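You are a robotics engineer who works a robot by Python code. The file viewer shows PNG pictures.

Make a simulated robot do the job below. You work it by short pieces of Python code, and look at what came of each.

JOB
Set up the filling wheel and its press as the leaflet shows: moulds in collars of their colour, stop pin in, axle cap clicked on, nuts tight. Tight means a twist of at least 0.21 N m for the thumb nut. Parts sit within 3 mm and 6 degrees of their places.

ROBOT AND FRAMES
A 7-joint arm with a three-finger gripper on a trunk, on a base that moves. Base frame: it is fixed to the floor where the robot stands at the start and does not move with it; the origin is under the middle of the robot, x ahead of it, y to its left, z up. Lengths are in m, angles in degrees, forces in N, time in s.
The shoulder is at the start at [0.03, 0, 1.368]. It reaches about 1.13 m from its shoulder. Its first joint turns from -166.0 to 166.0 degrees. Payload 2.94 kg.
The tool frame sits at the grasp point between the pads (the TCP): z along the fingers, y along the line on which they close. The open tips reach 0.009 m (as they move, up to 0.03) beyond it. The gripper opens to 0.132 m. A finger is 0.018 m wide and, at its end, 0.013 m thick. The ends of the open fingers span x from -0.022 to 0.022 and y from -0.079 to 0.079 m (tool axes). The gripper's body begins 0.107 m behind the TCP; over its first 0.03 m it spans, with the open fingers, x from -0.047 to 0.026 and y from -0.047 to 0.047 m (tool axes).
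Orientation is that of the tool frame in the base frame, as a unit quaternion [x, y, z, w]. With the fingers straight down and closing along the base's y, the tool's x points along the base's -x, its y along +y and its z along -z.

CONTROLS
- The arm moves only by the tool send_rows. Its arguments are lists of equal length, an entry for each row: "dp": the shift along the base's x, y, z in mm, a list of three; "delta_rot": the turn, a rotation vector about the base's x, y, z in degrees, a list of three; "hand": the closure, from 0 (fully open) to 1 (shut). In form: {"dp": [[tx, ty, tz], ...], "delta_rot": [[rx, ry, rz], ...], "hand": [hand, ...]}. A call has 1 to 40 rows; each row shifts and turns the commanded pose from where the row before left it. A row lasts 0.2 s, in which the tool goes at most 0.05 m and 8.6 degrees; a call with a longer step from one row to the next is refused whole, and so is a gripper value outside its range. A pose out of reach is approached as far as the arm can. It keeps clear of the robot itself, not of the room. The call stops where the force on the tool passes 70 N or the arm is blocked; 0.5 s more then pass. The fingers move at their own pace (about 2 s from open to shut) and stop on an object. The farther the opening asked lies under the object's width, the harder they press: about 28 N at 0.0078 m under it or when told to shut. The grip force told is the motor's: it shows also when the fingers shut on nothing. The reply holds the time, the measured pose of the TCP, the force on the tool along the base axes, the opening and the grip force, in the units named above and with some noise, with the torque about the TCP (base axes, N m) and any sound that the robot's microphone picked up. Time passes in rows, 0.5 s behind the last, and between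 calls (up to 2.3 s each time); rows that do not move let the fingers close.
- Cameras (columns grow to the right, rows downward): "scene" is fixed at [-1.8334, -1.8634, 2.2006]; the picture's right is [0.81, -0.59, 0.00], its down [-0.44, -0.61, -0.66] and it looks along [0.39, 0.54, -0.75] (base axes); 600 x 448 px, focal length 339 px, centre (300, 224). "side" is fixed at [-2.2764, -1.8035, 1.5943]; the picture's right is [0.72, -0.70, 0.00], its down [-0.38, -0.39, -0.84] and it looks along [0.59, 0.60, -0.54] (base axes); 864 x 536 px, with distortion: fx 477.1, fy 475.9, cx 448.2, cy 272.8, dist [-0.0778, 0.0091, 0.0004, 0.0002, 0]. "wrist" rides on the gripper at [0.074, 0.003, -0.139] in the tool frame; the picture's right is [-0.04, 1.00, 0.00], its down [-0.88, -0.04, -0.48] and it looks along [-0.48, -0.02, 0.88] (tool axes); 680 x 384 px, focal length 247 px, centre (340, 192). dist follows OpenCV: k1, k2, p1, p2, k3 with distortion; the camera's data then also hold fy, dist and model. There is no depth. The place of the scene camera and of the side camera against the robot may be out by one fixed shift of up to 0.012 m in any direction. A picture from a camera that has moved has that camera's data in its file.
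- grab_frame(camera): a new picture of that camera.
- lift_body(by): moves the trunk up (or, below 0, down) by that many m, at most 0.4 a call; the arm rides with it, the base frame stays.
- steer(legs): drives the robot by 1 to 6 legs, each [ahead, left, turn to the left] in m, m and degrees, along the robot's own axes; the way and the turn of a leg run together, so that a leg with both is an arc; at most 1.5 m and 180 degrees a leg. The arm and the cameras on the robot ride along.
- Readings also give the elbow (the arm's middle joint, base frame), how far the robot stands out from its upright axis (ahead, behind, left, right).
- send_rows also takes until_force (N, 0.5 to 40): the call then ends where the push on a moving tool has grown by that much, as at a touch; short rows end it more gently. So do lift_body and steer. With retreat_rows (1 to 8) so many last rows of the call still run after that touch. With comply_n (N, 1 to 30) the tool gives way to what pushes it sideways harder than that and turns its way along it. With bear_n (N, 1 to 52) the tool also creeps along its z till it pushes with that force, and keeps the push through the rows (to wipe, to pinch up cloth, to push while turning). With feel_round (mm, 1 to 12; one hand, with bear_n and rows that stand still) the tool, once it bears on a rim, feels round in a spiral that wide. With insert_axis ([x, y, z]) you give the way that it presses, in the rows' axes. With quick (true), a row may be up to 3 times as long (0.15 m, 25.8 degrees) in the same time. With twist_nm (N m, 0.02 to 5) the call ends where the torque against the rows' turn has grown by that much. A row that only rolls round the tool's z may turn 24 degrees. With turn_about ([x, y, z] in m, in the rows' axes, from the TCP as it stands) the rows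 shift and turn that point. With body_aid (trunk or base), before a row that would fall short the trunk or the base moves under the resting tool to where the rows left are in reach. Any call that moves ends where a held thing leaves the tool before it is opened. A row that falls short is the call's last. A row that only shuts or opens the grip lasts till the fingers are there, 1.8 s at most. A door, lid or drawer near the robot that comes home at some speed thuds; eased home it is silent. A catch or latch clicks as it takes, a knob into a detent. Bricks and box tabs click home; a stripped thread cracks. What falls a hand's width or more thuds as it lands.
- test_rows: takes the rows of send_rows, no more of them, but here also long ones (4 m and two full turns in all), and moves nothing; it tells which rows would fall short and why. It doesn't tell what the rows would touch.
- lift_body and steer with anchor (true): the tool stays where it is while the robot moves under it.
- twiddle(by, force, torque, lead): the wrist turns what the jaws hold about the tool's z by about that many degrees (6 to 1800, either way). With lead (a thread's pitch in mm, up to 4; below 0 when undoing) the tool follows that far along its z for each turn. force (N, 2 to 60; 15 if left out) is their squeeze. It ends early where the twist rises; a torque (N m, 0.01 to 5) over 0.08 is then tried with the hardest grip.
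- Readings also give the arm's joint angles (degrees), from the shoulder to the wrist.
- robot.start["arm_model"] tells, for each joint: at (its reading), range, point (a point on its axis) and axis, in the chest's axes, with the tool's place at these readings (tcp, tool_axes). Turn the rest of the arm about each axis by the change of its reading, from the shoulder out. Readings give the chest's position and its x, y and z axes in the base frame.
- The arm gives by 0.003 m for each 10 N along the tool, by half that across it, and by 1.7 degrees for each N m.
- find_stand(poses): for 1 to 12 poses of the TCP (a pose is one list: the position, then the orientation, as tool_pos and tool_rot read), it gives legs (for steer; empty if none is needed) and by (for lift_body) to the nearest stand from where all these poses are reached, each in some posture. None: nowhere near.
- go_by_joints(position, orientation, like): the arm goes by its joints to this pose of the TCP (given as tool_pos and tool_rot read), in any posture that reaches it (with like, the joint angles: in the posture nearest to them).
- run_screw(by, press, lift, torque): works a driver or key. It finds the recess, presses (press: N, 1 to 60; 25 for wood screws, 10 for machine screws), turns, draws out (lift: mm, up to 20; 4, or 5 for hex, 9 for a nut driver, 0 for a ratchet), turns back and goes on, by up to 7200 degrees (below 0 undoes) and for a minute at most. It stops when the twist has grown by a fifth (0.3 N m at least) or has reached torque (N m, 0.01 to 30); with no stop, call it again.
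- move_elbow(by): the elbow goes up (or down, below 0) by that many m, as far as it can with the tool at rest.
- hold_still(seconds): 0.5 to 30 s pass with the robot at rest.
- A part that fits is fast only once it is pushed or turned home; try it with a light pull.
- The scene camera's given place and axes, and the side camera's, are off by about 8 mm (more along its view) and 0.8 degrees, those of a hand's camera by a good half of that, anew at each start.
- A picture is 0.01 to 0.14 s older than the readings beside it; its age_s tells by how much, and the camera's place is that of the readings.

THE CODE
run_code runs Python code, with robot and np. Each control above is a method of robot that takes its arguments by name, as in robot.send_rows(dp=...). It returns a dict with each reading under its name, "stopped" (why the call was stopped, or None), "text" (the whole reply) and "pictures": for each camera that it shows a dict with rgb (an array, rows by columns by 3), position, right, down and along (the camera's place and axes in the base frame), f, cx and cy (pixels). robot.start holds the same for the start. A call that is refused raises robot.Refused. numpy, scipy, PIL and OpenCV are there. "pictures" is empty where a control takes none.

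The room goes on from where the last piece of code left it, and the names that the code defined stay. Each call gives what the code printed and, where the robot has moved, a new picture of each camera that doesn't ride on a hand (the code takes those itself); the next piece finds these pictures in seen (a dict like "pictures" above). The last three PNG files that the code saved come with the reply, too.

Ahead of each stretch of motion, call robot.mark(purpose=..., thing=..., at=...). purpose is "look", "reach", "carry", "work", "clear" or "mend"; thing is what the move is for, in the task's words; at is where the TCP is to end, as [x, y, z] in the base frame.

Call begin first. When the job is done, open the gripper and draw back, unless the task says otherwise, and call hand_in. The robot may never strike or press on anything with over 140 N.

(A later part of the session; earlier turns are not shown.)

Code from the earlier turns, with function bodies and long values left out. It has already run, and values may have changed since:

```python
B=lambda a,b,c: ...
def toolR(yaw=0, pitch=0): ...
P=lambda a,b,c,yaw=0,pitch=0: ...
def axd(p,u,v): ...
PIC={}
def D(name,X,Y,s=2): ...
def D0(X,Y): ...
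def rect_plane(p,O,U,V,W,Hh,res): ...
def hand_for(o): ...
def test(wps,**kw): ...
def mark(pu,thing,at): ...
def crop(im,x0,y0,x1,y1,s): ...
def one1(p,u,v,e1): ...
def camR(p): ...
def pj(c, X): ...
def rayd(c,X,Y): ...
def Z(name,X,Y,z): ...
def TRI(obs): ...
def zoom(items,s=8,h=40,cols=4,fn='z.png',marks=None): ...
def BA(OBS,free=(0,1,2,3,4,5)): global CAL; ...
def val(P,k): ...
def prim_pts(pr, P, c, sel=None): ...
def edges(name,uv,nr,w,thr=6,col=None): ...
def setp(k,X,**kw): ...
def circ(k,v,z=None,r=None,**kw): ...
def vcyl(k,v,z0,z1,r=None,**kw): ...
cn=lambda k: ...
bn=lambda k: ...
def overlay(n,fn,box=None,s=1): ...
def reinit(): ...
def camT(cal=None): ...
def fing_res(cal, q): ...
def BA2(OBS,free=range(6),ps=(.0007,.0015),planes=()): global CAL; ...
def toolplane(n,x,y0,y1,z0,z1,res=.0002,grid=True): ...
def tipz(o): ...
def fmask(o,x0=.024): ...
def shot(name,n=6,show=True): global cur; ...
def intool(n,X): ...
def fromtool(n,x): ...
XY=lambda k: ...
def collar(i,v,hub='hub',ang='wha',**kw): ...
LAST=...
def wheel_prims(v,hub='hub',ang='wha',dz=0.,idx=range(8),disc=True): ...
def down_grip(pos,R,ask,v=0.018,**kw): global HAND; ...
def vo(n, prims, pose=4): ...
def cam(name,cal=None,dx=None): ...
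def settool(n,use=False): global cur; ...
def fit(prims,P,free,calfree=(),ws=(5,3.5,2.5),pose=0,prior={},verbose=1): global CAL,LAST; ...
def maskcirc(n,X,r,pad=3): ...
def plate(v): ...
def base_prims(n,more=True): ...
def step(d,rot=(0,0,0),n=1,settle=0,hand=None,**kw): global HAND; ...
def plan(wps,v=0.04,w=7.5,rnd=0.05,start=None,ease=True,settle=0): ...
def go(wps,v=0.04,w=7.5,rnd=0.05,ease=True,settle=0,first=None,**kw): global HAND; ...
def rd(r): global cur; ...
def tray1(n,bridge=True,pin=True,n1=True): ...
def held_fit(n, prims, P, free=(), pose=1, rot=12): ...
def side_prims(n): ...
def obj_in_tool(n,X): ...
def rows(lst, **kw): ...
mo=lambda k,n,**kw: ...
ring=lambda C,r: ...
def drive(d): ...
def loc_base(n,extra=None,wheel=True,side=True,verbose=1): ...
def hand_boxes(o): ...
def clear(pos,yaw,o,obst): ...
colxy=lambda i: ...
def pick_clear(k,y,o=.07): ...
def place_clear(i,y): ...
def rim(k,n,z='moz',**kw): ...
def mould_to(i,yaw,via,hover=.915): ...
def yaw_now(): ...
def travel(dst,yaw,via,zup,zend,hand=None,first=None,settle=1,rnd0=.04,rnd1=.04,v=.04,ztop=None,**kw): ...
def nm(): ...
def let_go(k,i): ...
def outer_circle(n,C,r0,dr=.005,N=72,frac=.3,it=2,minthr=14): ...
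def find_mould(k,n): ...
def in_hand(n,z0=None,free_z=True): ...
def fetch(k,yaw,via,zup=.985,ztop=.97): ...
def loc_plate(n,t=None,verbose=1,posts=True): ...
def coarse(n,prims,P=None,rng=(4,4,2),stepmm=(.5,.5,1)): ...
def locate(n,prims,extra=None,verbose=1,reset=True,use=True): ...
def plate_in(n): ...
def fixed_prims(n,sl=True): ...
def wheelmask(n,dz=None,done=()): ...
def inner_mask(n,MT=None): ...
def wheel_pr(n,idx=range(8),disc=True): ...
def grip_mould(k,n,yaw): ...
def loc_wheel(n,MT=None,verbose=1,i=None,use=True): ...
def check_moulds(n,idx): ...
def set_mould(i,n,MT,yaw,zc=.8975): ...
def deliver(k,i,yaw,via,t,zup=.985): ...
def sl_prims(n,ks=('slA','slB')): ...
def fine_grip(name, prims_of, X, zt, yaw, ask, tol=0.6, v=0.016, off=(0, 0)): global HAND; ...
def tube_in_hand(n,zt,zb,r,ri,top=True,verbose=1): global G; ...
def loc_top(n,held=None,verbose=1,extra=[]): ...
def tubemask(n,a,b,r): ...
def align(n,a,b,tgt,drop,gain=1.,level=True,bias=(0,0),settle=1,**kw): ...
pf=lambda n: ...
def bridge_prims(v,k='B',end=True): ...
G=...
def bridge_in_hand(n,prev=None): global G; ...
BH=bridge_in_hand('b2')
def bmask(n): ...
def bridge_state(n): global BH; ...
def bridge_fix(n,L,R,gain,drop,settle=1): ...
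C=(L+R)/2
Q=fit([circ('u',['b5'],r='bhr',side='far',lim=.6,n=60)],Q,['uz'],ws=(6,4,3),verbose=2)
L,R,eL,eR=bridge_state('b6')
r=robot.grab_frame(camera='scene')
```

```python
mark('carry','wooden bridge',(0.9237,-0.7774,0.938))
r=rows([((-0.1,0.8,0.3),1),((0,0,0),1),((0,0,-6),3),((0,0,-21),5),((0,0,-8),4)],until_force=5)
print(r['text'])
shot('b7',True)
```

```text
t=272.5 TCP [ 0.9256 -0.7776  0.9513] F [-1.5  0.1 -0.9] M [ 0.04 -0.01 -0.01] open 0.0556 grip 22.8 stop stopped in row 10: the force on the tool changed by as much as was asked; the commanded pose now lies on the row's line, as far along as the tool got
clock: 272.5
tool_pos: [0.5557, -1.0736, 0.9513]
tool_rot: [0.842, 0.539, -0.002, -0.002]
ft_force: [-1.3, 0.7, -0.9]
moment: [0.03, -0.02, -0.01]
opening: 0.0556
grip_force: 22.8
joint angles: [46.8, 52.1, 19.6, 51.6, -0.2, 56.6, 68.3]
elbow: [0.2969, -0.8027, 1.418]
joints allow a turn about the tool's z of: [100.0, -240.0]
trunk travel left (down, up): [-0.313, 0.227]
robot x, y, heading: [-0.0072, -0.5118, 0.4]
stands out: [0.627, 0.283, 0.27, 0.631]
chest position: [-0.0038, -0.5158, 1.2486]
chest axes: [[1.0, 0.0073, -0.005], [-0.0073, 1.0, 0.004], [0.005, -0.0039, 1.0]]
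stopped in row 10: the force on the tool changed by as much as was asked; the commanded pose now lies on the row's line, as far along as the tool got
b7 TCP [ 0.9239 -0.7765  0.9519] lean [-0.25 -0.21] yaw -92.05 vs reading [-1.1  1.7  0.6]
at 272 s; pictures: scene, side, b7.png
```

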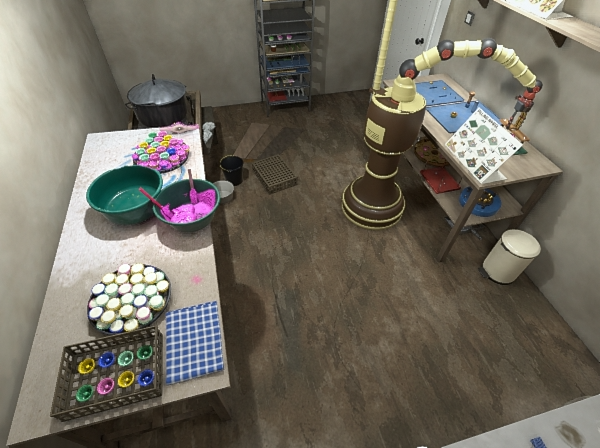

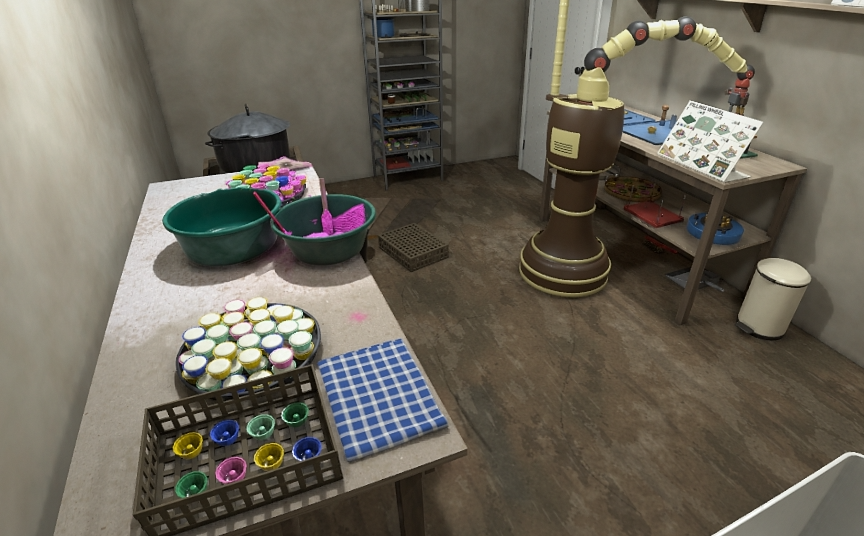

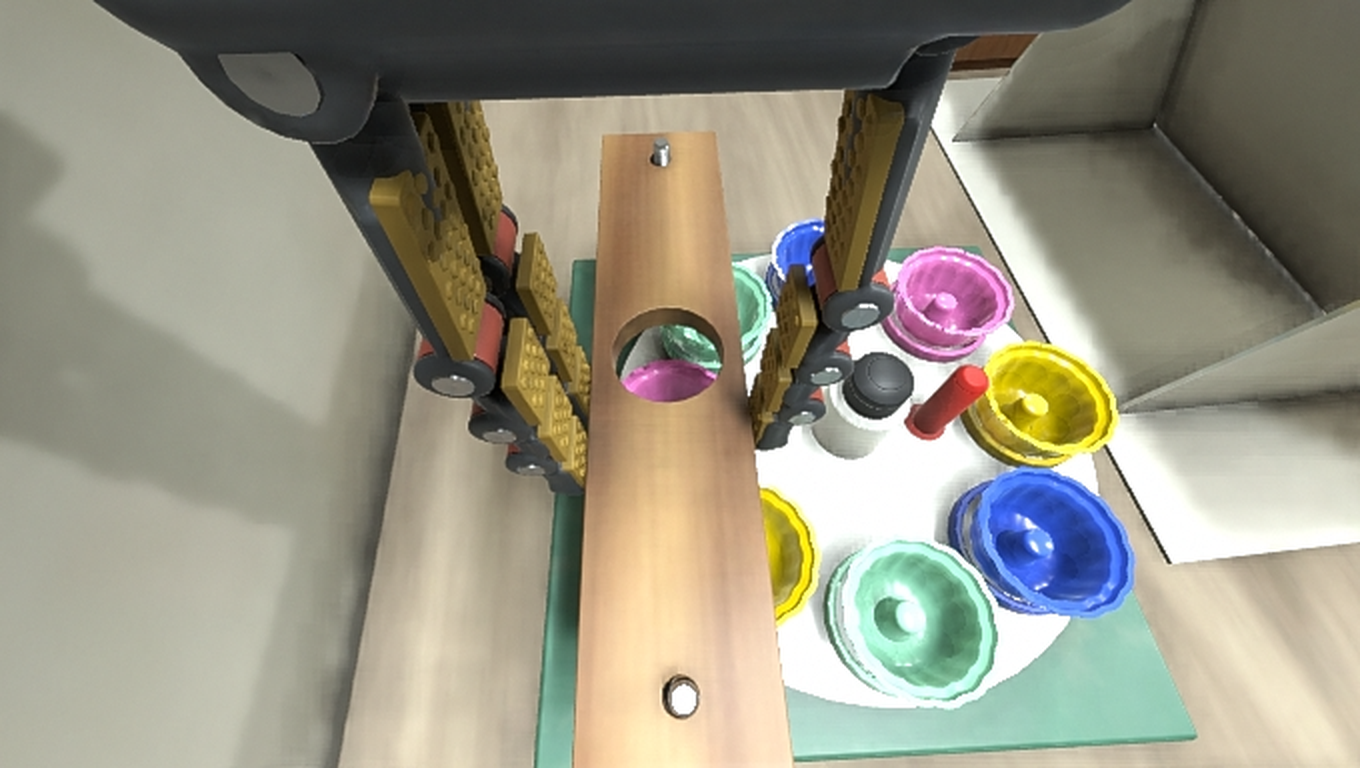

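```python
L,R,eL,eR=bridge_state('b7')
zoom([('b7',681,696),('b7',660,160)],s=14,h=20,cols=2,fn='z.png')
print({k:round(v,4) for k,v in G.items() if k[0] in 'spB'})
print(list(PIC.keys()))
```

```text
plN/b7:13:0.65 plF/b7:29:0.43 plR/b7:3:1.75 plL/b7:37:0.40
{'b7': [0.09, -0.39, -0.93, -0.04, -0.02, -0.02]}
b7 located TCP [ 0.924 -0.777  0.951] lean [-0.23 -0.25] yaw -92.07
ctr/b7@:39:0.58 hL/b7@:16:1.29 hR/b7@:11:0.33 e1/b7@:27:0.86 e2/b7@:24:0.76 eR/b7@:10:0.30
{'b7@': [-0.93, -0.73, -0.46, 0.1, -0.37, -0.0]}
    holes in tool L,C,R [array([82.2, -0.2, 17.7]), array([-25.9,   0.1,  17.9]), array([-133.9,    0.5,   18.1])] normal [ 0.1  -0.13]
    left hole [ 0.9266 -0.6949  0.9189] [ 0.53 -0.05] right hole [ 0.9195 -0.911   0.9195] [-0.1   1.07] normal [-0.36 -0.14]
{'sockx': np.float64(0.7922), 'socky': np.float64(-0.7989), 'sockz': np.float64(0.841), 'sockr': np.float64(0.0088), 'sockri': np.float64(0.0057), 'pRx': np.float64(0.9196), 'pRy': np.float64(-0.912), 'pRz': np.float64(0.9404), 'pRr': np.float64(0.0039), 'pLx': np.float64(0.9261), 'pLy': np.float64(-0.6949), 'pLz': np.float64(0.8314), 'pLr': 0.004, 'plz': np.float64(0.8341), 'slBx': np.float64(0.9178), 'slBy': np.float64(-0.5451), 'slBz': np.float64(0.8978), 'slBr': 0.0075, 'slAx': np.float64(0.9159), 'slAy': np.float64(-0.4752), 'slAz': np.float64(0.8977), 'slAr': 0.0075, 'sprx': np.float64(0.9133), 'spry': np.float64(-0.3853), 'sprz': np.float64(0.9061), 'sprr': np.float64(0.0156), 'pink1x': np.float64(0.6345), 'pink1y': np.float64(-0.5181), 'pink1z': np.float64(0.8506), 'pink2x': np.float64(0.7707), 'pink2y': np.float64(-0.3395), 'pink2z': np.float64(0.8506), 'slz': np.float64(0.9006), 'slr': np.float64(0.0098), 'slri': np.float64(0.0045), 'pinx': np.float64(0.6758), 'piny': np.float64(-0.1799), 'pinz':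 np.float64(0.8917), 'pinr': np.float64(0.0074), 'spx': np.float64(0.8828), 'spy': np.float64(-0.141), 'spz': np.float64(0.8355), 'spr': np.float64(0.0201), 'spri': np.float64(0.0067), 'pinsh': np.float64(0.8424), 'phr': 0.008, 'plx': np.float64(0.9119), 'ply': np.float64(-0.3052), 'pgx': np.float64(0.9106), 'pgy': np.float64(-0.3043), 'pgz': np.float64(0.9438), 'slb': np.float64(0.8253), 'Bx': np.float64(0.8028), 'By': np.float64(-0.0455), 'Bz': np.float64(0.8499), 'Ba': np.float64(0.1598), 'Bh': np.float64(0.1081), 'Bw': np.float64(0.0277), 'Bl': np.float64(0.128)}
['p0', 'p1', 'p2', 'p3', 'p4', 'p5', 's1', 's2', 's3', 's4', 's4b', 's5', 's6', 's7', 'w1', 'w2', 'w3', 'w4', 'w4@', 'w5', 'w6', 'q1', 'q2', 'q3', 'q4', 'c0', 'c1', 'c2', 'c3', 'c4', 'c5', 'c6', 'm1', 'm2', 'm3', 'm4', 'm11', 'm12', 'm13', 'm14', 'm15', 'm16', 'm17', 'm18', 'm19', 'm20', 'm21', 'm22', 'm23', 'm24', 'm25', 'm26', 'm27', 'm28', 'm29', 'm30', 'm31', 'm32', 'm33', 'm34', 'm35', 'm36', 'm37', 'm38', 'v1', 'v2', 'v3', 'v4', 'v5', 'v6', 'v7', 'v8', 'v9', 'v10', 'v11', 'v12', 'b1', 'b2', 'b2@', 'b3', 'b3@', 'b4', 'b4@', 'b5', 'b5@', 'b6', 'b6@', 'b7', 'b7@']
at 272 s; pictures: z.png
```

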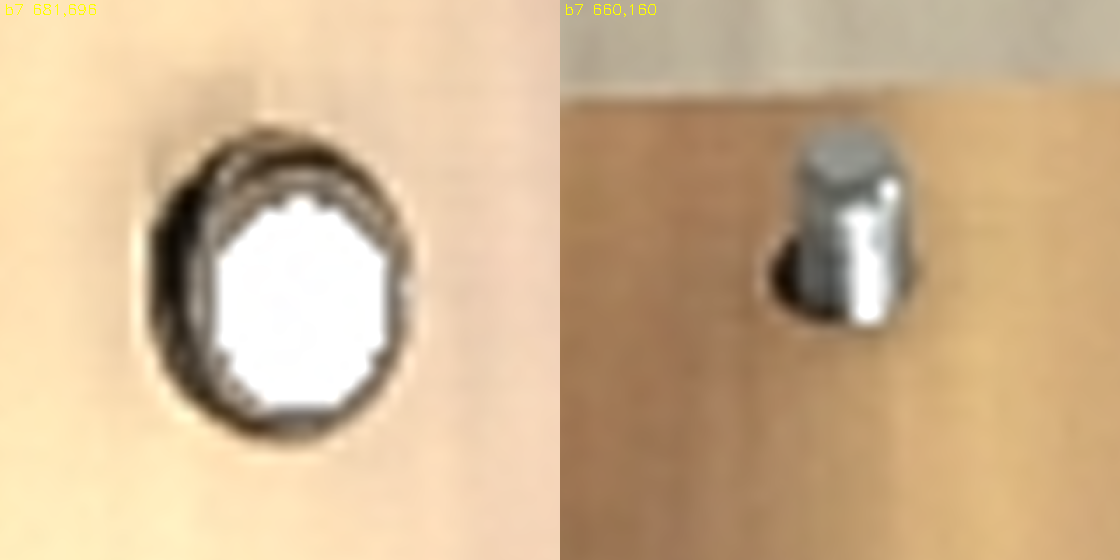

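```python
r=rows([((-1.0,-0.2,-1),1),((-0.2,0,-9),3),((0,0,-6),4)],until_force=6)
shot('b8',True)
L,R,eL,eR=bridge_state('b8')
```

```text
t=274.8 TCP [ 0.9228 -0.7787  0.941 ] F [0.5 1.2 0.5] M [ 0.02 -0.04  0.05] open 0.056 grip 23.2 stop stopped in row 8: the force on the tool changed by as much as was asked; the commanded pose now lies on the row's line, as far along as the tool got
b8 TCP [ 0.922  -0.7792  0.9385] lean [-0.12 -0.03] yaw -92.15 vs reading [-0.9 -0.2 -2.5]
plN/b8:11:0.42 plF/b8:27:0.39 plR/b8:1:1.57 plL/b8:25:0.52
{'b8': [1.16, 0.77, 1.05, -0.0, -0.03, 0.03]}
b8 located TCP [ 0.9233 -0.7784  0.9396] lean [-0.1  -0.03] yaw -92.13
ctr/b8@:38:0.51 hL/b8@:13:1.22 hR/b8@:12:0.69 e1/b8@:27:0.71 e2/b8@:24:0.66 eR/b8@:9:0.46
{'b8@': [0.71, 1.03, 0.73, -0.11, -0.18, 0.02]}
    holes in tool L,C,R [array([82.2, -0.3, 17.5]), array([-25.8,   0.1,  17.8]), array([-133.9,    0.5,   18.1])] normal [ 0.14 -0.06]
    left hole [ 0.9259 -0.6962  0.908 ] [-0.14 -1.32] right hole [ 0.9187 -0.9122  0.9076] [-0.85 -0.2 ] normal [-0.16  0.11]
at 275 s; pictures: scene, side, b8.png
```

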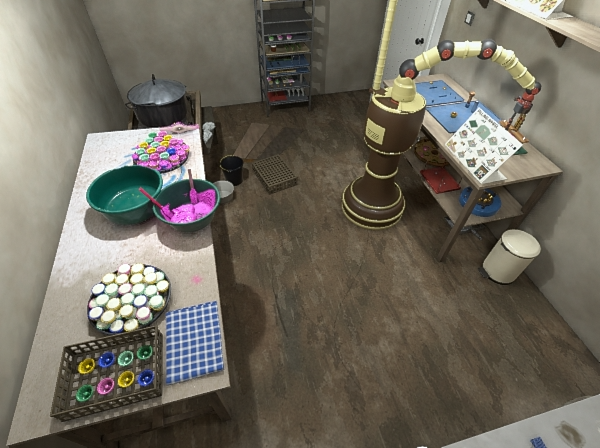

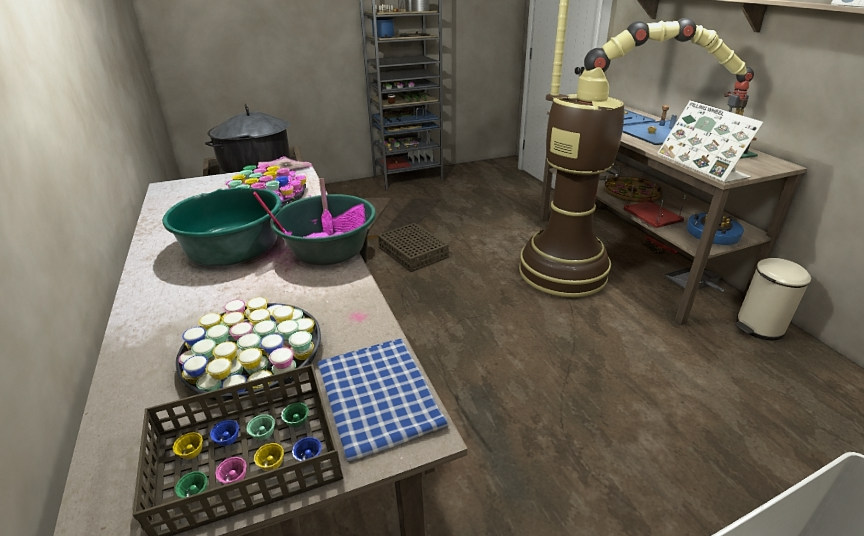

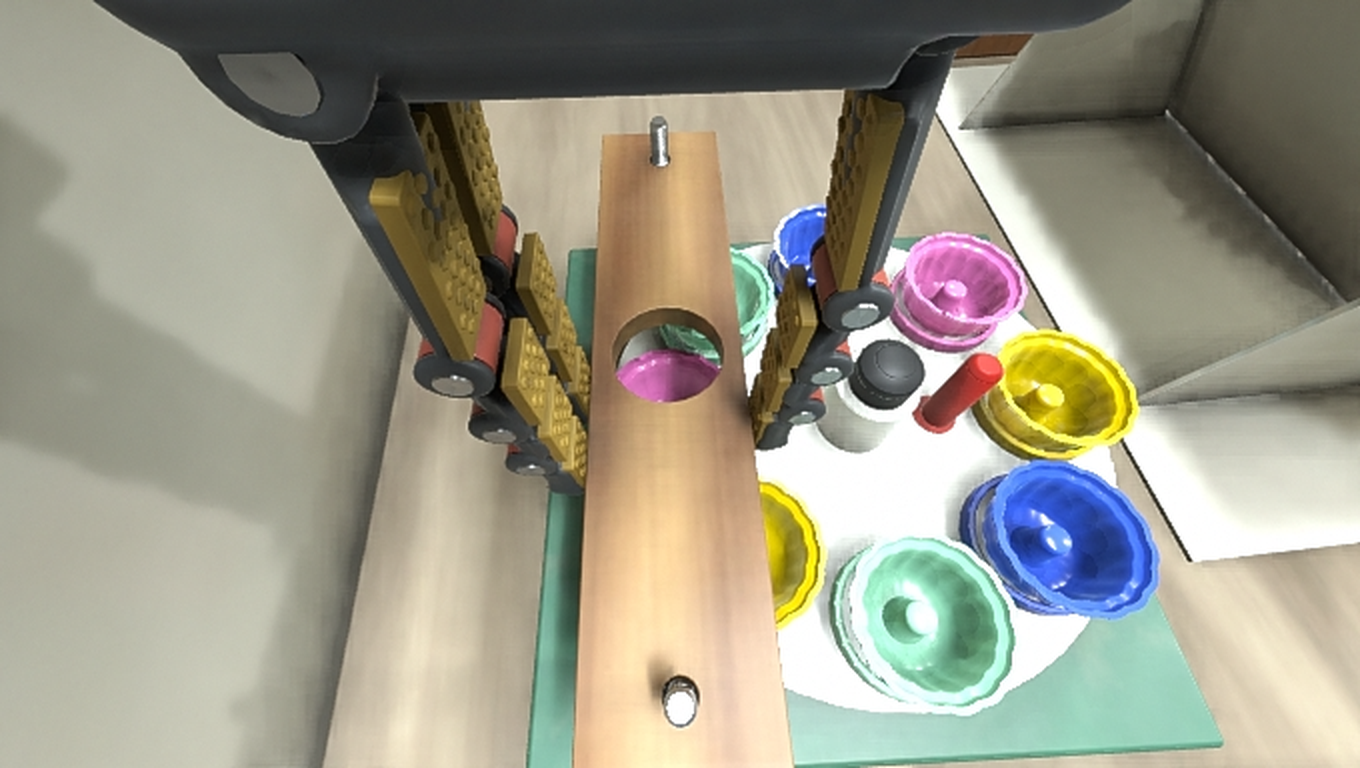

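```python
print({k:round(v,4) for k,v in G.items() if k[:2] in('n1','n2','bu')})
test([((0.923,-0.778,1.02),toolR(-92)),((0.88,-0.0025,1.02),toolR(0)),((0.88,-0.0025,0.857),toolR(0)),((0.8154,0.109,0.857),toolR(0))])
```

```text
{'n1x': np.float64(0.8794), 'n1y': np.float64(-0.0033), 'n1z': np.float64(0.8418), 'n1r': np.float64(0.0134), 'n1ri': np.float64(0.0041), 'n2x': np.float64(0.8154), 'n2y': np.float64(0.1091), 'n2z': np.float64(0.8396), 'bux': np.float64(0.7214), 'buy': np.float64(-0.4214), 'buz': np.float64(0.8567), 'bur': 0.024, 'buri': 0.016}
every row is in reach
at 275 s; pictures: scene, side
```

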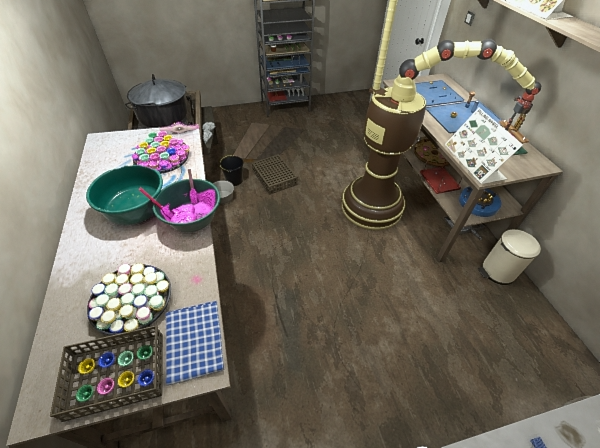

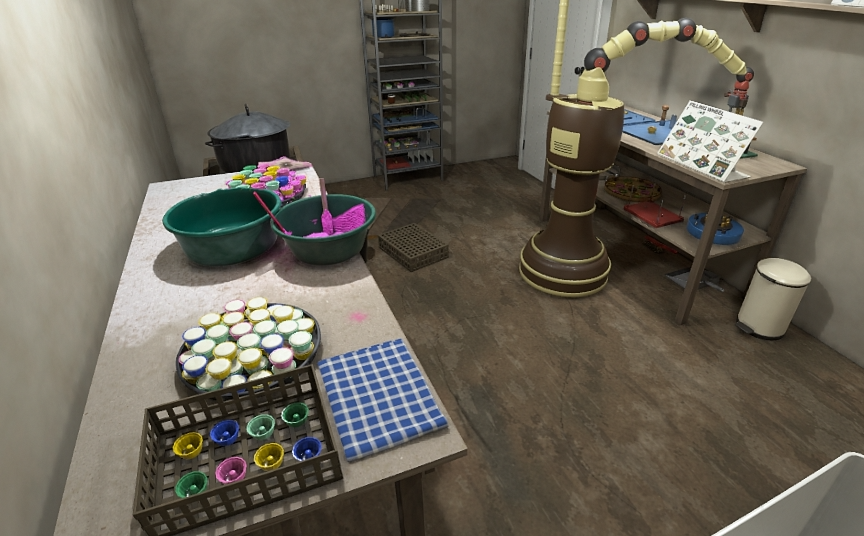

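```python
mark('clear','wooden bridge',(0.923,-0.778,1.01))
step((0,0,0),hand=hand_for(0.068))
mark('reach','thumb nut',(0.8797,-0.003,0.857))
travel((0.8797,-0.003),0,[(0.87,-0.4,1.02)],1.015,0.905,hand=0.046,ztop=0.97,settle=2)
shot('n1',True)
```

```text
t=275.5 TCP [ 0.9231 -0.7795  0.9399] F [0.5 0.5 0.5] M [-0.02  0.05  0.02] open 0.0676 grip 0.1 stop None
t=282.4 TCP [ 0.8811 -0.0022  0.9047] F [-0.   0.1 -0. ] M [-0.04 -0.02  0.01] open 0.0455 grip 0.0 stop None
   rows 29 off target [ 1.4  0.8 -0.3] j [-11.6, 62.4, 16.0, 42.7, 0.2, 58.4, 34.7]
n1 TCP [ 0.8801 -0.0021  0.9057] lean [0.14 0.15] yaw -0.24 vs reading [-0.9  0.4  1. ]
at 282 s; pictures: scene, side, n1.png
```

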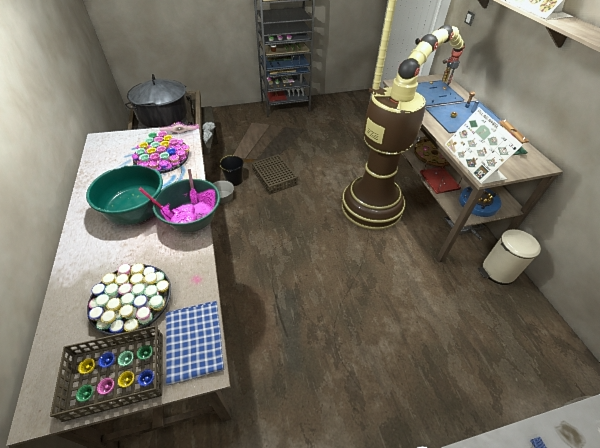

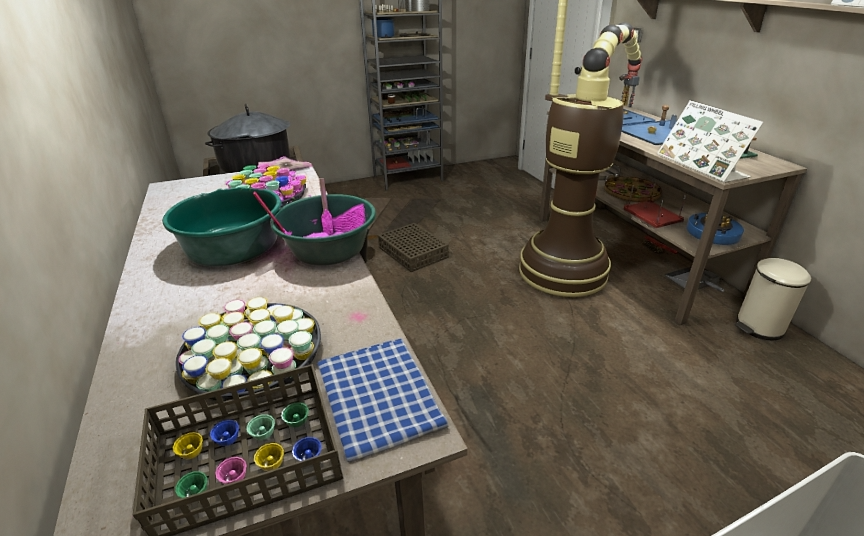

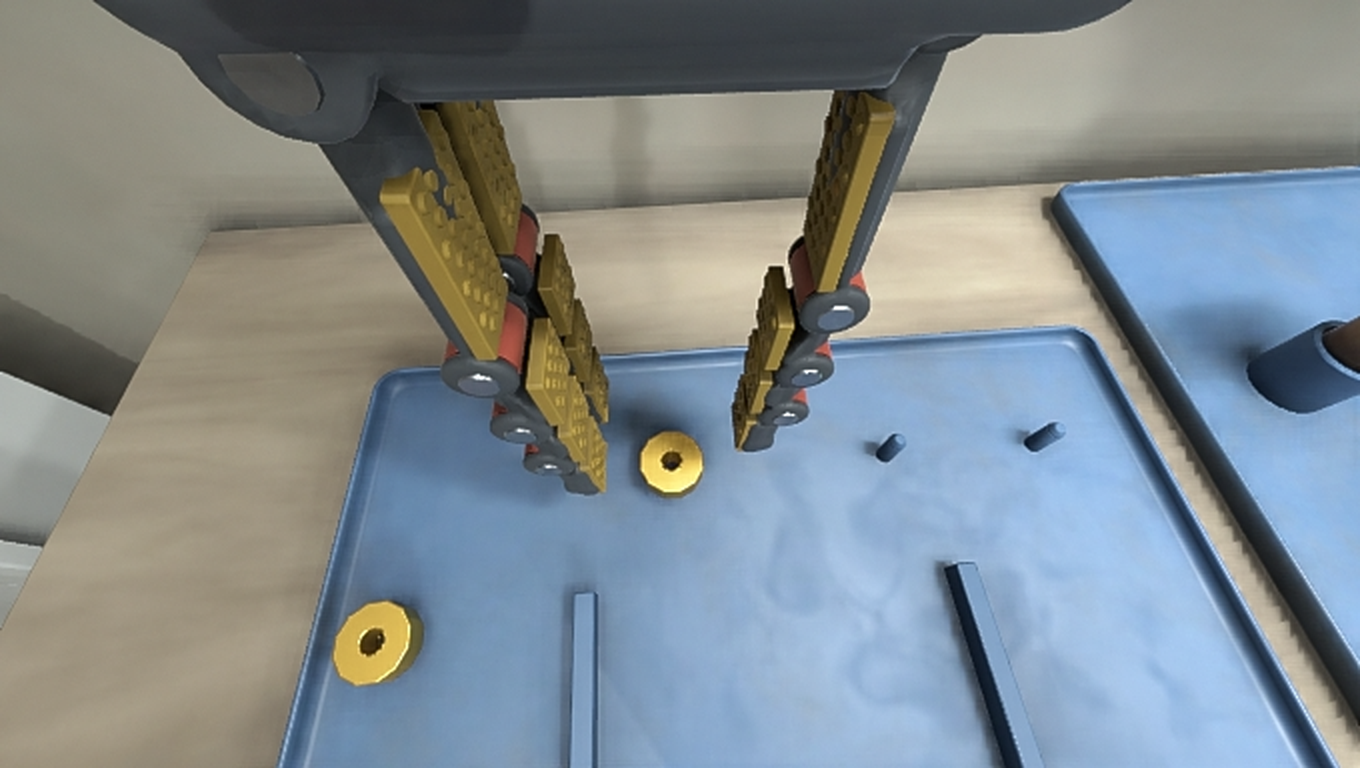

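```python
zoom([('n1',672,465),('n1',377,642)],s=10,h=32,cols=2,fn='z.png')
def seen_in(X,margin=40):
    out=[]
    for n in PIC:
        if n.endswith('@'): continue
        try:
            c=cam(n);u=pj(c,np.array([X]))[0]
        except Exception as e: continue
        d=(np.array(X)-c[0])@c[1][:,2]
        if d>0.05 and d<0.45 and margin<u[0]<1360-margin and margin<u[1]<768-margin: out.append((n,u.round(0).tolist(),round(float(d),3)))
    return out
print(seen_in([*XY('n1'),.84]));print(seen_in([*XY('n2'),.84]))
```

```text
[('p4', [97.0, 315.0], 0.432), ('p5', [642.0, 267.0], 0.427), ('s1', [660.0, 210.0], 0.268), ('s2', [656.0, 152.0], 0.236), ('w1', [936.0, 163.0], 0.32), ('w2', [895.0, 133.0], 0.32), ('w3', [922.0, 81.0], 0.29), ('q1', [525.0, 152.0], 0.355), ('q2', [508.0, 101.0], 0.323), ('c1', [814.0, 575.0], 0.175), ('c2', [846.0, 571.0], 0.145), ('b1', [478.0, 507.0], 0.201), ('b2', [453.0, 473.0], 0.17), ('n1', [676.0, 464.0], 0.213)]
[('s1', [559.0, 88.0], 0.32), ('w1', [739.0, 136.0], 0.333), ('w2', [698.0, 109.0], 0.333), ('w3', [706.0, 56.0], 0.305), ('q1', [337.0, 179.0], 0.343), ('q2', [300.0, 128.0], 0.311), ('c1', [441.0, 703.0], 0.157), ('c2', [389.0, 724.0], 0.128), ('n1', [375.0, 646.0], 0.18)]
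at 282 s; pictures: z.png
```

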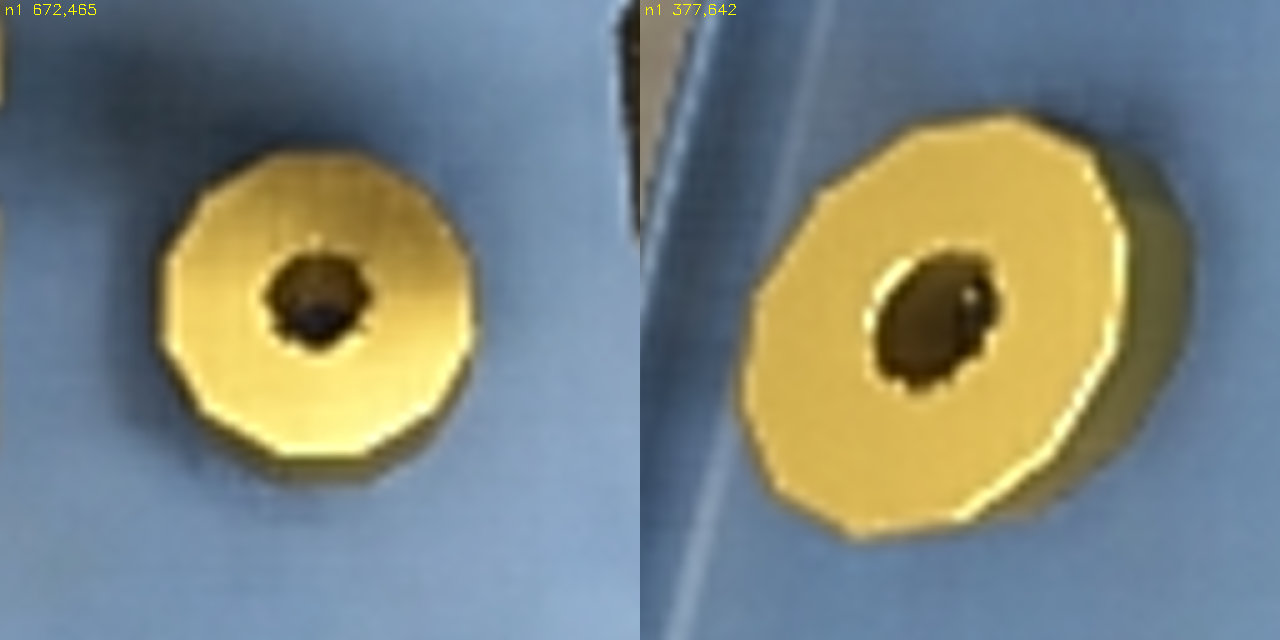

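```python
def nutp(k,v): return [circ(k,v,z='nz',r='nr',n=48),circ(k,v,z='nz',r='nri',n=16)]
G.update(nz=.841,nr=.0134,nri=.0043,nb=.829)
PIC['n1']['dx']=np.zeros(6);PIC['n1']['dx'][:3]=coarse('n1',nutp('n1',['n1'])+nutp('n2',['n1']))
v1=['n1','c1','c2','b1','b2'];v2=['n1','c1','c2']
pr=nutp('n1',v1)+nutp('n2',v2)
Q=fit(pr,G,['n1x','n1y','n2x','n2y','nz','nr','nri'],pose=1.5,ws=(3,2.5,2.5),verbose=2)
pb=[circ('n1',v1,z='nb',r='nr',side='near',lim=.4),circ('n2',v2,z='nb',r='nr',side='near',lim=.4)]
for nb in (.826,.828,.830,.832):
    Q['nb']=nb;Q2=fit(pb,Q,['nb'],ws=(2,2),verbose=1)
fit(pr+pb,Q2,[],pose=1.5,ws=(2,),verbose=0)
zoom([('n1',672,465),('n1',377,642),('c2',846,571),('c2',389,724),('b2',453,473),('c1',441,703)],s=6,h=36,cols=3,fn='z.png',marks=LAST)
```

```text
n1x=0.8803(0.6) n1y=-0.0014(0.4) n2x=0.8167(0.3) n2y=0.1094(0.7) nz=0.8420(1.5) nr=0.0133(0.1) nri=0.0043(0.0)
n1/n1:48:0.57 n1/c1:48:0.56 n1/c2:37:0.55 n1/b1:43:0.38 n1/b2:17:0.98 n1/n1:16:0.39 n1/c1:16:0.47 n1/c2:9:0.83 n1/b1:16:0.68 n1/b2:8:1.64 n2/n1:48:0.42 n2/c1:48:0.61 n2/c2:19:0.73 n2/n1:16:0.51 n2/c1:16:0.91 n2/c2:7:1.10
{'b1': [-0.23, 0.06, -0.27, 0.0, 0.01, -0.0], 'b2': [0.06, -0.04, 0.11, -0.0, -0.0, -0.0], 'c1': [0.43, -0.36, 0.47, -0.01, -0.01, 0.06], 'c2': [-0.33, 0.12, -0.33, -0.01, -0.0, -0.05], 'n1': [0.08, 0.22, 0.01, 0.0, 0.01, -0.01]}
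nb=0.8256(0.2)
points 55, rms 1.35
nb=0.8304(0.1)
points 116, rms 0.67
nb=0.8307(0.1)
points 114, rms 0.67
nb=0.8308(0.1)
points 109, rms 0.62
at 282 s; pictures: z.png
```

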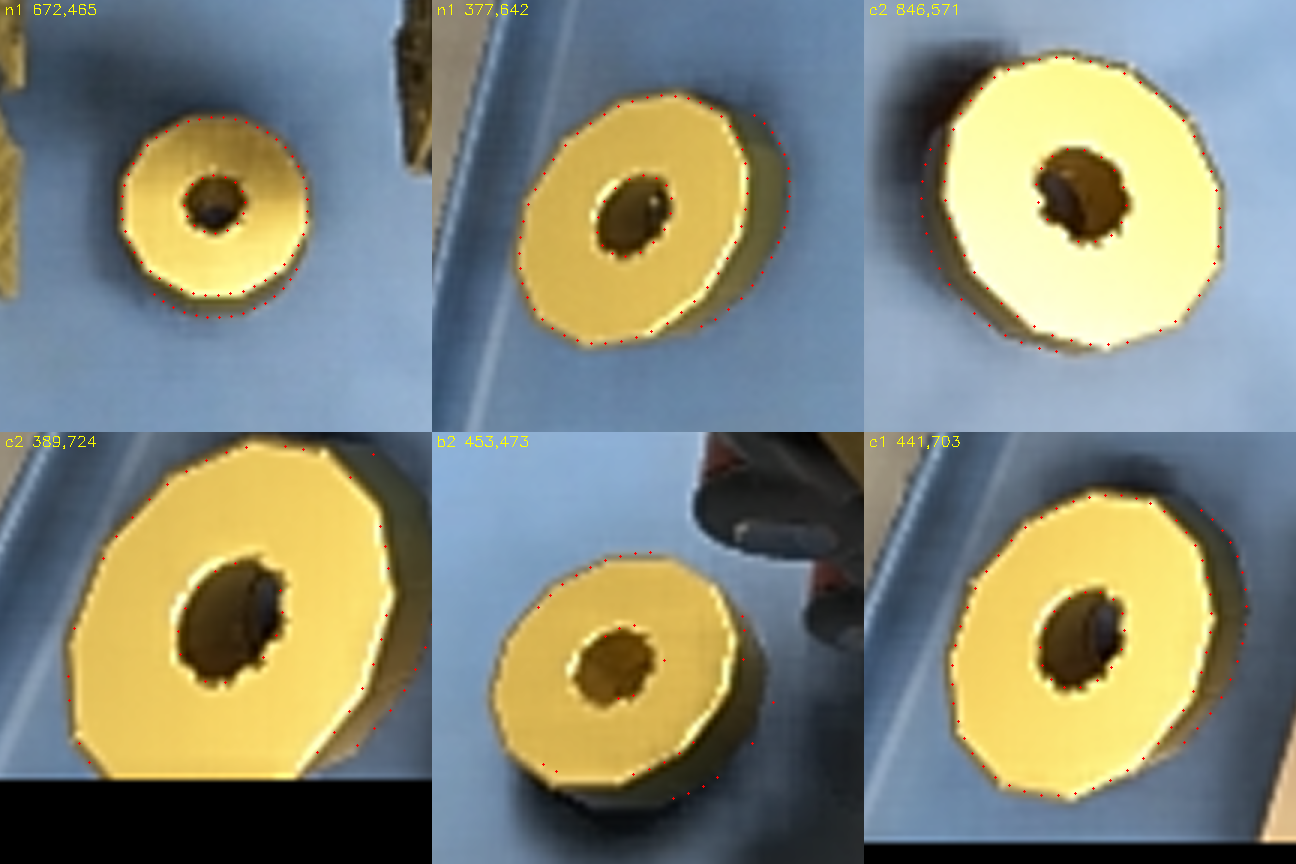

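```python
G.update({k:Q2[k] for k in ['n1x','n1y','n2x','n2y','nz','nr','nri','nb']});G['n1z']=G['n2z']=G['nz']
settool('n1',True)
X=np.array([*XY('n1'),G['nz']])
go([((X[0],X[1],0.859),toolR(0))],v=.016,settle=2)
shot('n2',False)
locate('n2',nutp('n1',['n2'])+nutp('n2',['n2']),verbose=2)
print(intool('n2',X)*1000)
v1=['n1','c1','c2','b1','n2'];v2=['n1','c1','c2','n2']
Q=fit(nutp('n1',v1)+nutp('n2',v2),G,['n1x','n1y','n2x','n2y','nz','nr','nri'],pose=1.5,ws=(2.5,2.5),verbose=2)
print(intool('n2',[Q['n1x'],Q['n1y'],Q['nz']])*1000)
overlay('n2','ov.png')
```

```text
n1 located TCP [ 0.8801 -0.0019  0.9057] lean [0.13 0.16] yaw -0.25
t=283.8 TCP [ 0.881  -0.0011  0.858 ] F [ 0.1 -0.3  0.1] M [ 0.05 -0.01  0.  ] open 0.0455 grip 0.0 stop None
   rows 7 off target [ 0.7  0.3 -1. ] j [-11.7, 67.1, 15.8, 40.0, 0.1, 56.6, 34.3]
Traceback (most recent call last):
  File "code98", line 5, in <module>
    shot('n2',False)
    ~~~~^^^^^^^^^^^^
  File "code22", line 14, in shot
    p=stack('wrist',n);p['tp']=np.array(cur['tool_pos']);p['tq']=np.array(cur['tool_rot']);p['name']=name;p['open']=cur['opening'];PIC[name]=p
  File "code3", line 4, in stack
    p=dict(ps[-1]);p['rgb']=np.mean([q['rgb'].astype(float) for q in ps],0).round().astype(np.uint8)
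           ~~^^^^
IndexError: list index out of range
at 284 s; pictures: scene, side
```

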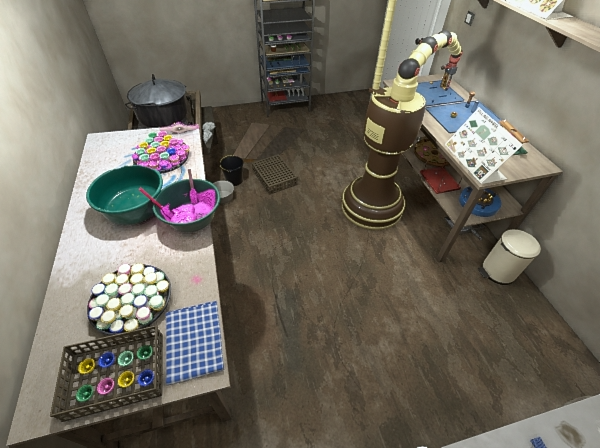

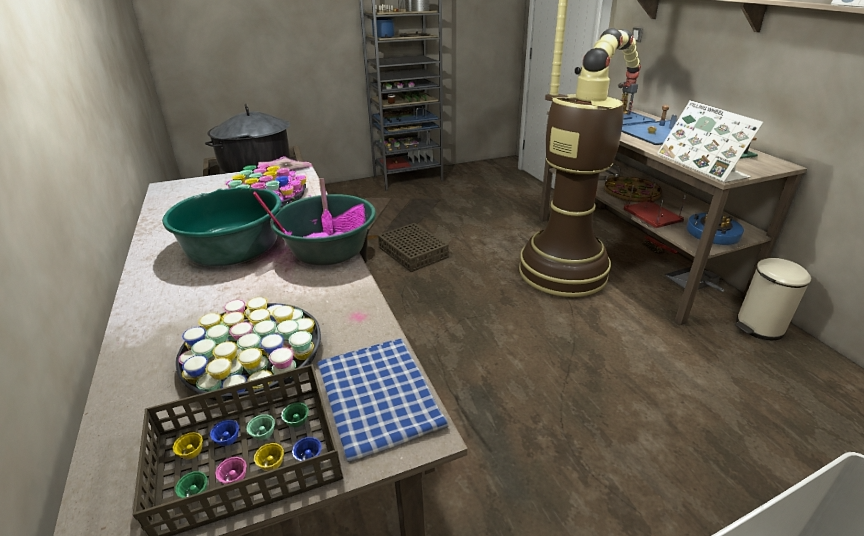

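```python
shot('n2',show=False)
locate('n2',nutp('n1',['n2'])+nutp('n2',['n2']),verbose=2)
print(intool('n2',X)*1000)
v1=['n1','c1','c2','b1','n2'];v2=['n1','c1','c2','n2']
Q=fit(nutp('n1',v1)+nutp('n2',v2),G,['n1x','n1y','n2x','n2y','nz','nr','nri'],pose=1.5,ws=(2.5,2.5),verbose=2)
print(intool('n2',[Q['n1x'],Q['n1y'],Q['nz']])*1000)
overlay('n2','ov.png')
```

```text
n2 TCP [ 0.8798 -0.0019  0.8569] lean [0.02 0.08] yaw 0.32 vs reading [-1.4 -0.3 -1.1]
n1/n2:48:0.91 n1/n2:16:0.41 n2/n2:48:0.80 n2/n2:16:0.80
{'n2': [0.47, 0.79, 1.09, 0.04, 0.03, -0.03]}
n2 located TCP [ 0.8802 -0.0011  0.858 ] lean [-0.01  0.12] yaw 0.29
[-0.1181 -0.384  15.9863]
n1x=0.8809(0.5) n1y=-0.0019(0.3) n2x=0.8167(0.3) n2y=0.1100(0.7) nz=0.8398(1.4) nr=0.0134(0.1) nri=0.0044(0.0)
n1/n1:48:0.56 n1/c1:48:0.59 n1/c2:48:0.69 n1/b1:43:0.41 n1/n2:48:0.83 n1/n1:16:0.46 n1/c1:16:0.45 n1/c2:16:0.83 n1/b1:16:0.64 n1/n2:16:0.48 n2/n1:48:0.40 n2/c1:48:0.63 n2/c2:37:0.79 n2/n2:48:0.74 n2/n1:16:0.55 n2/c1:16:0.75 n2/c2:16:0.79 n2/n2:16:0.87
{'b1': [-0.51, 0.16, -0.26, 0.0, 0.01, -0.0], 'c1': [0.65, -0.4, 0.2, -0.01, -0.01, 0.05], 'c2': [-0.43, 0.12, -0.37, -0.01, 0.0, 0.0], 'n1': [-0.05, -0.22, -0.09, -0.0, 0.01, -0.01], 'n2': [0.34, 0.35, 0.53, 0.03, 0.03, -0.04]}
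[-0.8261 -0.3693 17.5331]
at 284 s; pictures: ov.png
```

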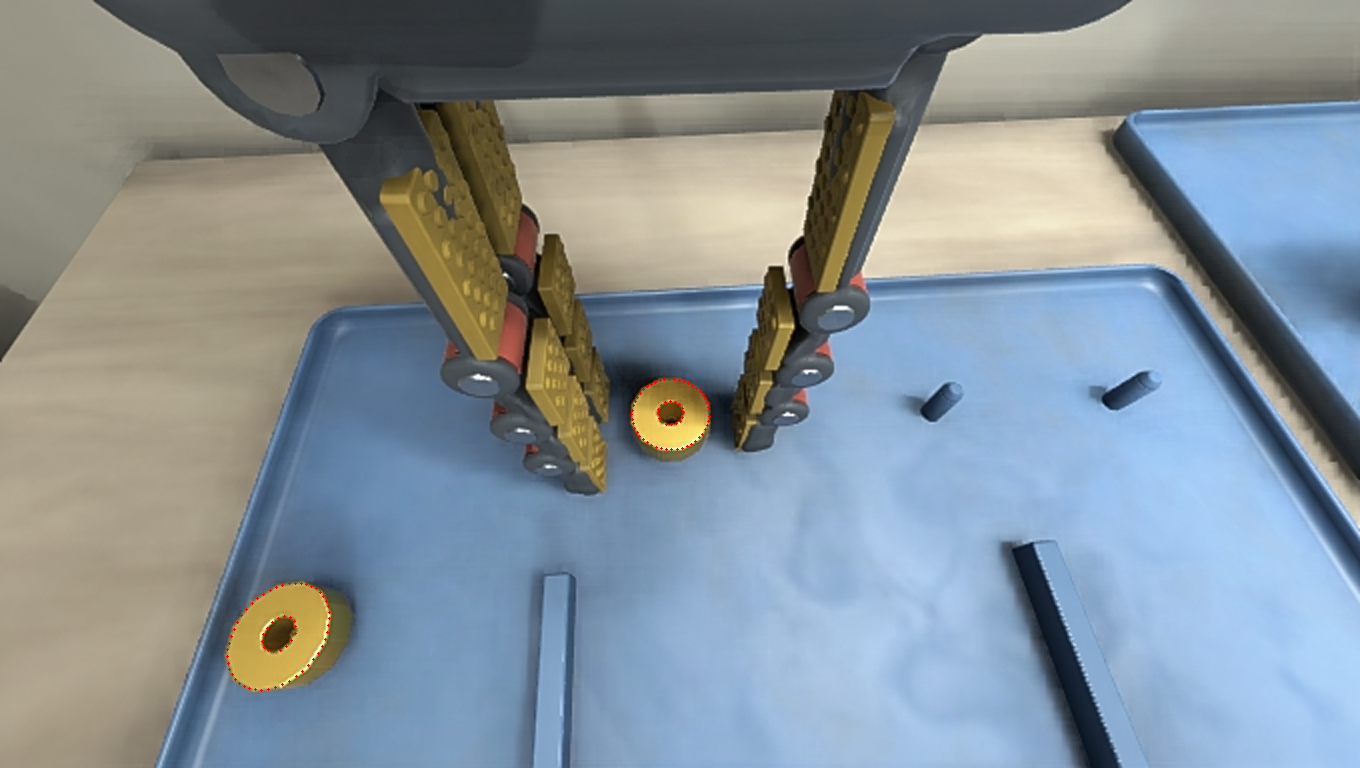

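```python
v1=['n1','c1','c2','b1','n2','s1','s2','w1','w2','q1','q2','b2'];v2=['n1','c1','c2','n2','w1','w2','q1','q2']
print({n:PIC[n].get('dx',np.zeros(6))[:3].round(4).tolist() for n in v1})
DX0={n:PIC[n].get('dx',np.zeros(6)).copy() for n in v1}
Q=fit(nutp('n1',v1)+nutp('n2',v2),Q,['n1x','n1y','n2x','n2y','nz','nr','nri'],pose=1.0,ws=(3,2.5,2.5),verbose=2)
print(intool('n2',[Q['n1x'],Q['n1y'],Q['nz']])*1000)
zoom([(n,*pj(cam(n),np.array([[Q['n1x'],Q['n1y'],Q['nz']]]))[0]) for n in ['s1','s2','w1','w2','q1','q2','b1','n2']],s=8,h=22,cols=4,fn='z.png',marks=LAST)
```

```text
{'n1': [-0.0, -0.0002, -0.0001], 'c1': [0.0007, -0.0004, 0.0002], 'c2': [-0.0004, 0.0001, -0.0004], 'b1': [-0.0005, 0.0002, -0.0003], 'n2': [0.0003, 0.0003, 0.0005], 's1': [-0.0, 0.0002, 0.0005], 's2': [0.0009, -0.0002, -0.0003], 'w1': [0.0004, 0.0002, 0.0001], 'w2': [0.0007, -0.0003, -0.0019], 'q1': [0.0001, 0.0007, -0.0003], 'q2': [0.0012, 0.0008, 0.0011], 'b2': [-0.0005, -0.0003, 0.0003]}
n1x=0.8812(0.2) n1y=-0.0019(0.1) n2x=0.8170(0.1) n2y=0.1101(0.2) nz=0.8399(0.2) nr=0.0134(0.0) nri=0.0044(0.0)
n1/n1:48:0.52 n1/c1:48:0.60 n1/c2:48:0.73 n1/b1:43:0.41 n1/n2:48:0.79 n1/s1:48:0.47 n1/s2:48:0.52 n1/b2:48:0.59 n1/n1:16:0.37 n1/c1:16:0.45 n1/c2:16:0.82 n1/b1:16:0.69 n1/n2:16:0.36 n1/s1:16:0.61 n1/s2:16:1.02 n1/b2:16:0.62 n2/n1:48:0.46 n2/c1:48:0.65 n2/c2:37:0.81 n2/n2:48:0.75 n2/w1:48:0.57 n2/w2:28:0.34 n2/n1:16:0.50 n2/c1:16:0.92 n2/c2:16:0.96 n2/n2:16:0.82 n2/w1:16:0.87 n2/w2:13:1.10
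{'b1': [-0.21, 0.18, -0.1, 0.0, 0.0, 0.0], 'b2': [-1.55, -0.8, 0.18, -0.01, 0.02, -0.01], 'c1': [0.98, -0.39, 0.33, -0.01, -0.02, 0.03], 'c2': [-0.07, 0.13, -0.25, -0.0, -0.0, 0.0], 'n1': [0.25, -0.23, 0.06, -0.0, 0.0, -0.01], 'n2': [0.62, 0.36, 0.64, 0.02, 0.01, -0.03], 'q1': [-0.0, -0.0, 0.0, 0.0, -0.0, -0.0], 'q2': [-0.0, -0.0, -0.0, -0.0, -0.0, 0.0], 's1': [-0.16, 0.38, 0.17, 0.01, 0.0, 0.0], 's2': [0.73, 0.35, -0.03, -0.0, -0.01, -0.01], 'w1': [0.03, -0.03, -0.27, -0.01, 0.01, -0.0], 'w2': [-0.62, 0.04, -0.72, -0.01, 0.02, 0.01]}
[-0.8765 -0.3806 17.6638]
at 284 s; pictures: z.png
```

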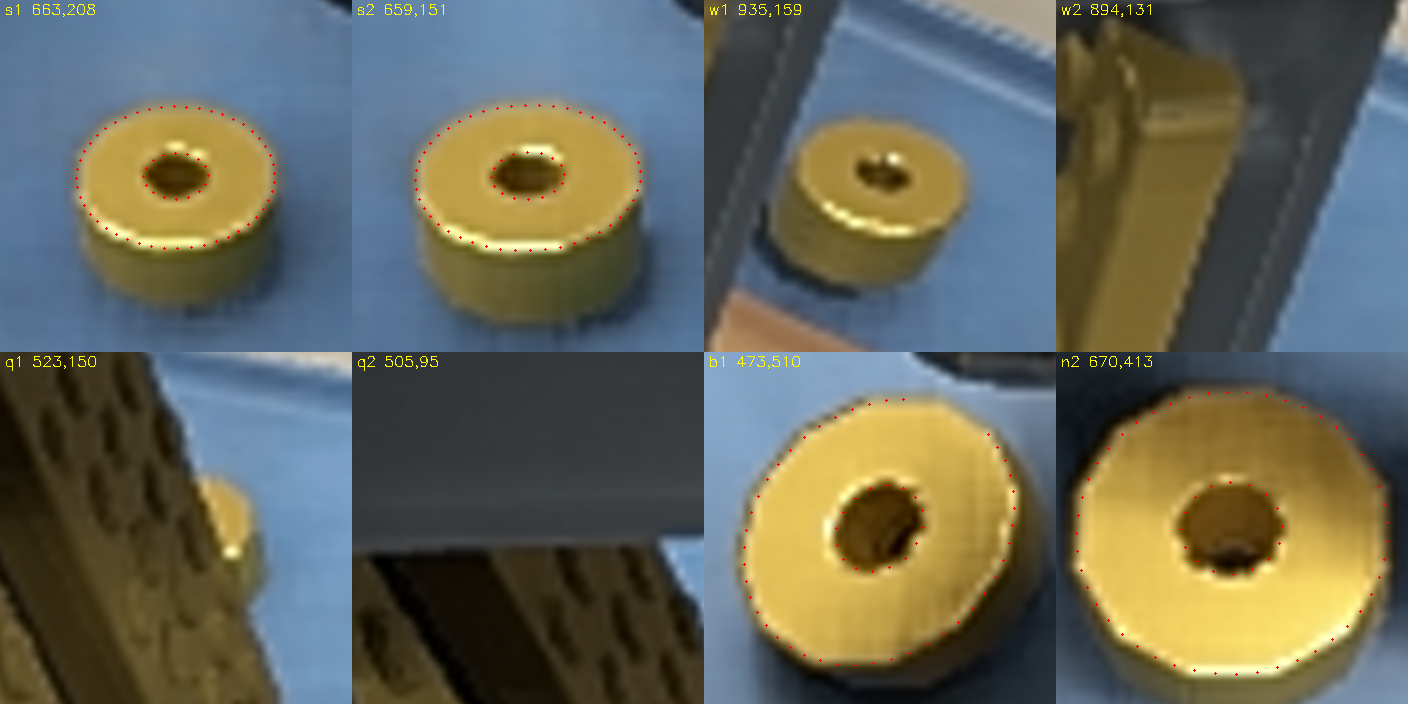

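```python
G.update({k:Q[k] for k in ['n1x','n1y','n2x','n2y','nz','nr','nri']});G['n1z']=G['n2z']=G['nz']
for vv in (['s1','s2'],['n2'],['b1','b2'],['n1']):
  for nb in (.826,.829):
    Q['nb']=nb;Q2=fit([circ('n1',vv,z='nb',r='nr',side='near',lim=.4)],Q,['nb'],ws=(2.5,2),verbose=1)
print([ (o,round(tipz(o),4)) for o in (.02,.026,.034,.045)])
mk={n:[pj(cam(n),ring((*XY('n1'),z),.0134)) for z in (.8399,.8255)] for n in ['s1','s2','n2','b2']}
zoom([(n,*pj(cam(n),np.array([[Q['n1x'],Q['n1y'],.833]]))[0]) for n in ['s1','s2','b2','n2']],s=10,h=30,cols=2,fn='z.png',marks=mk)
```

```text
nb=0.8274(0.1)
points 24, rms 1.20
nb=0.8293(0.1)
points 34, rms 0.42
nb=0.8279(0.3)
points 18, rms 0.61
nb=0.8279(0.3)
points 18, rms 0.61
nb=0.8288(0.2)
points 35, rms 0.64
nb=0.8290(0.2)
points 35, rms 0.66
nb=0.8289(0.4)
points 15, rms 0.34
nb=0.8289(0.4)
points 15, rms 0.34
[(0.02, np.float64(0.0294)), (0.026, np.float64(0.03)), (0.034, np.float64(0.0304)), (0.045, np.float64(0.0306))]
at 284 s; pictures: z.png
```

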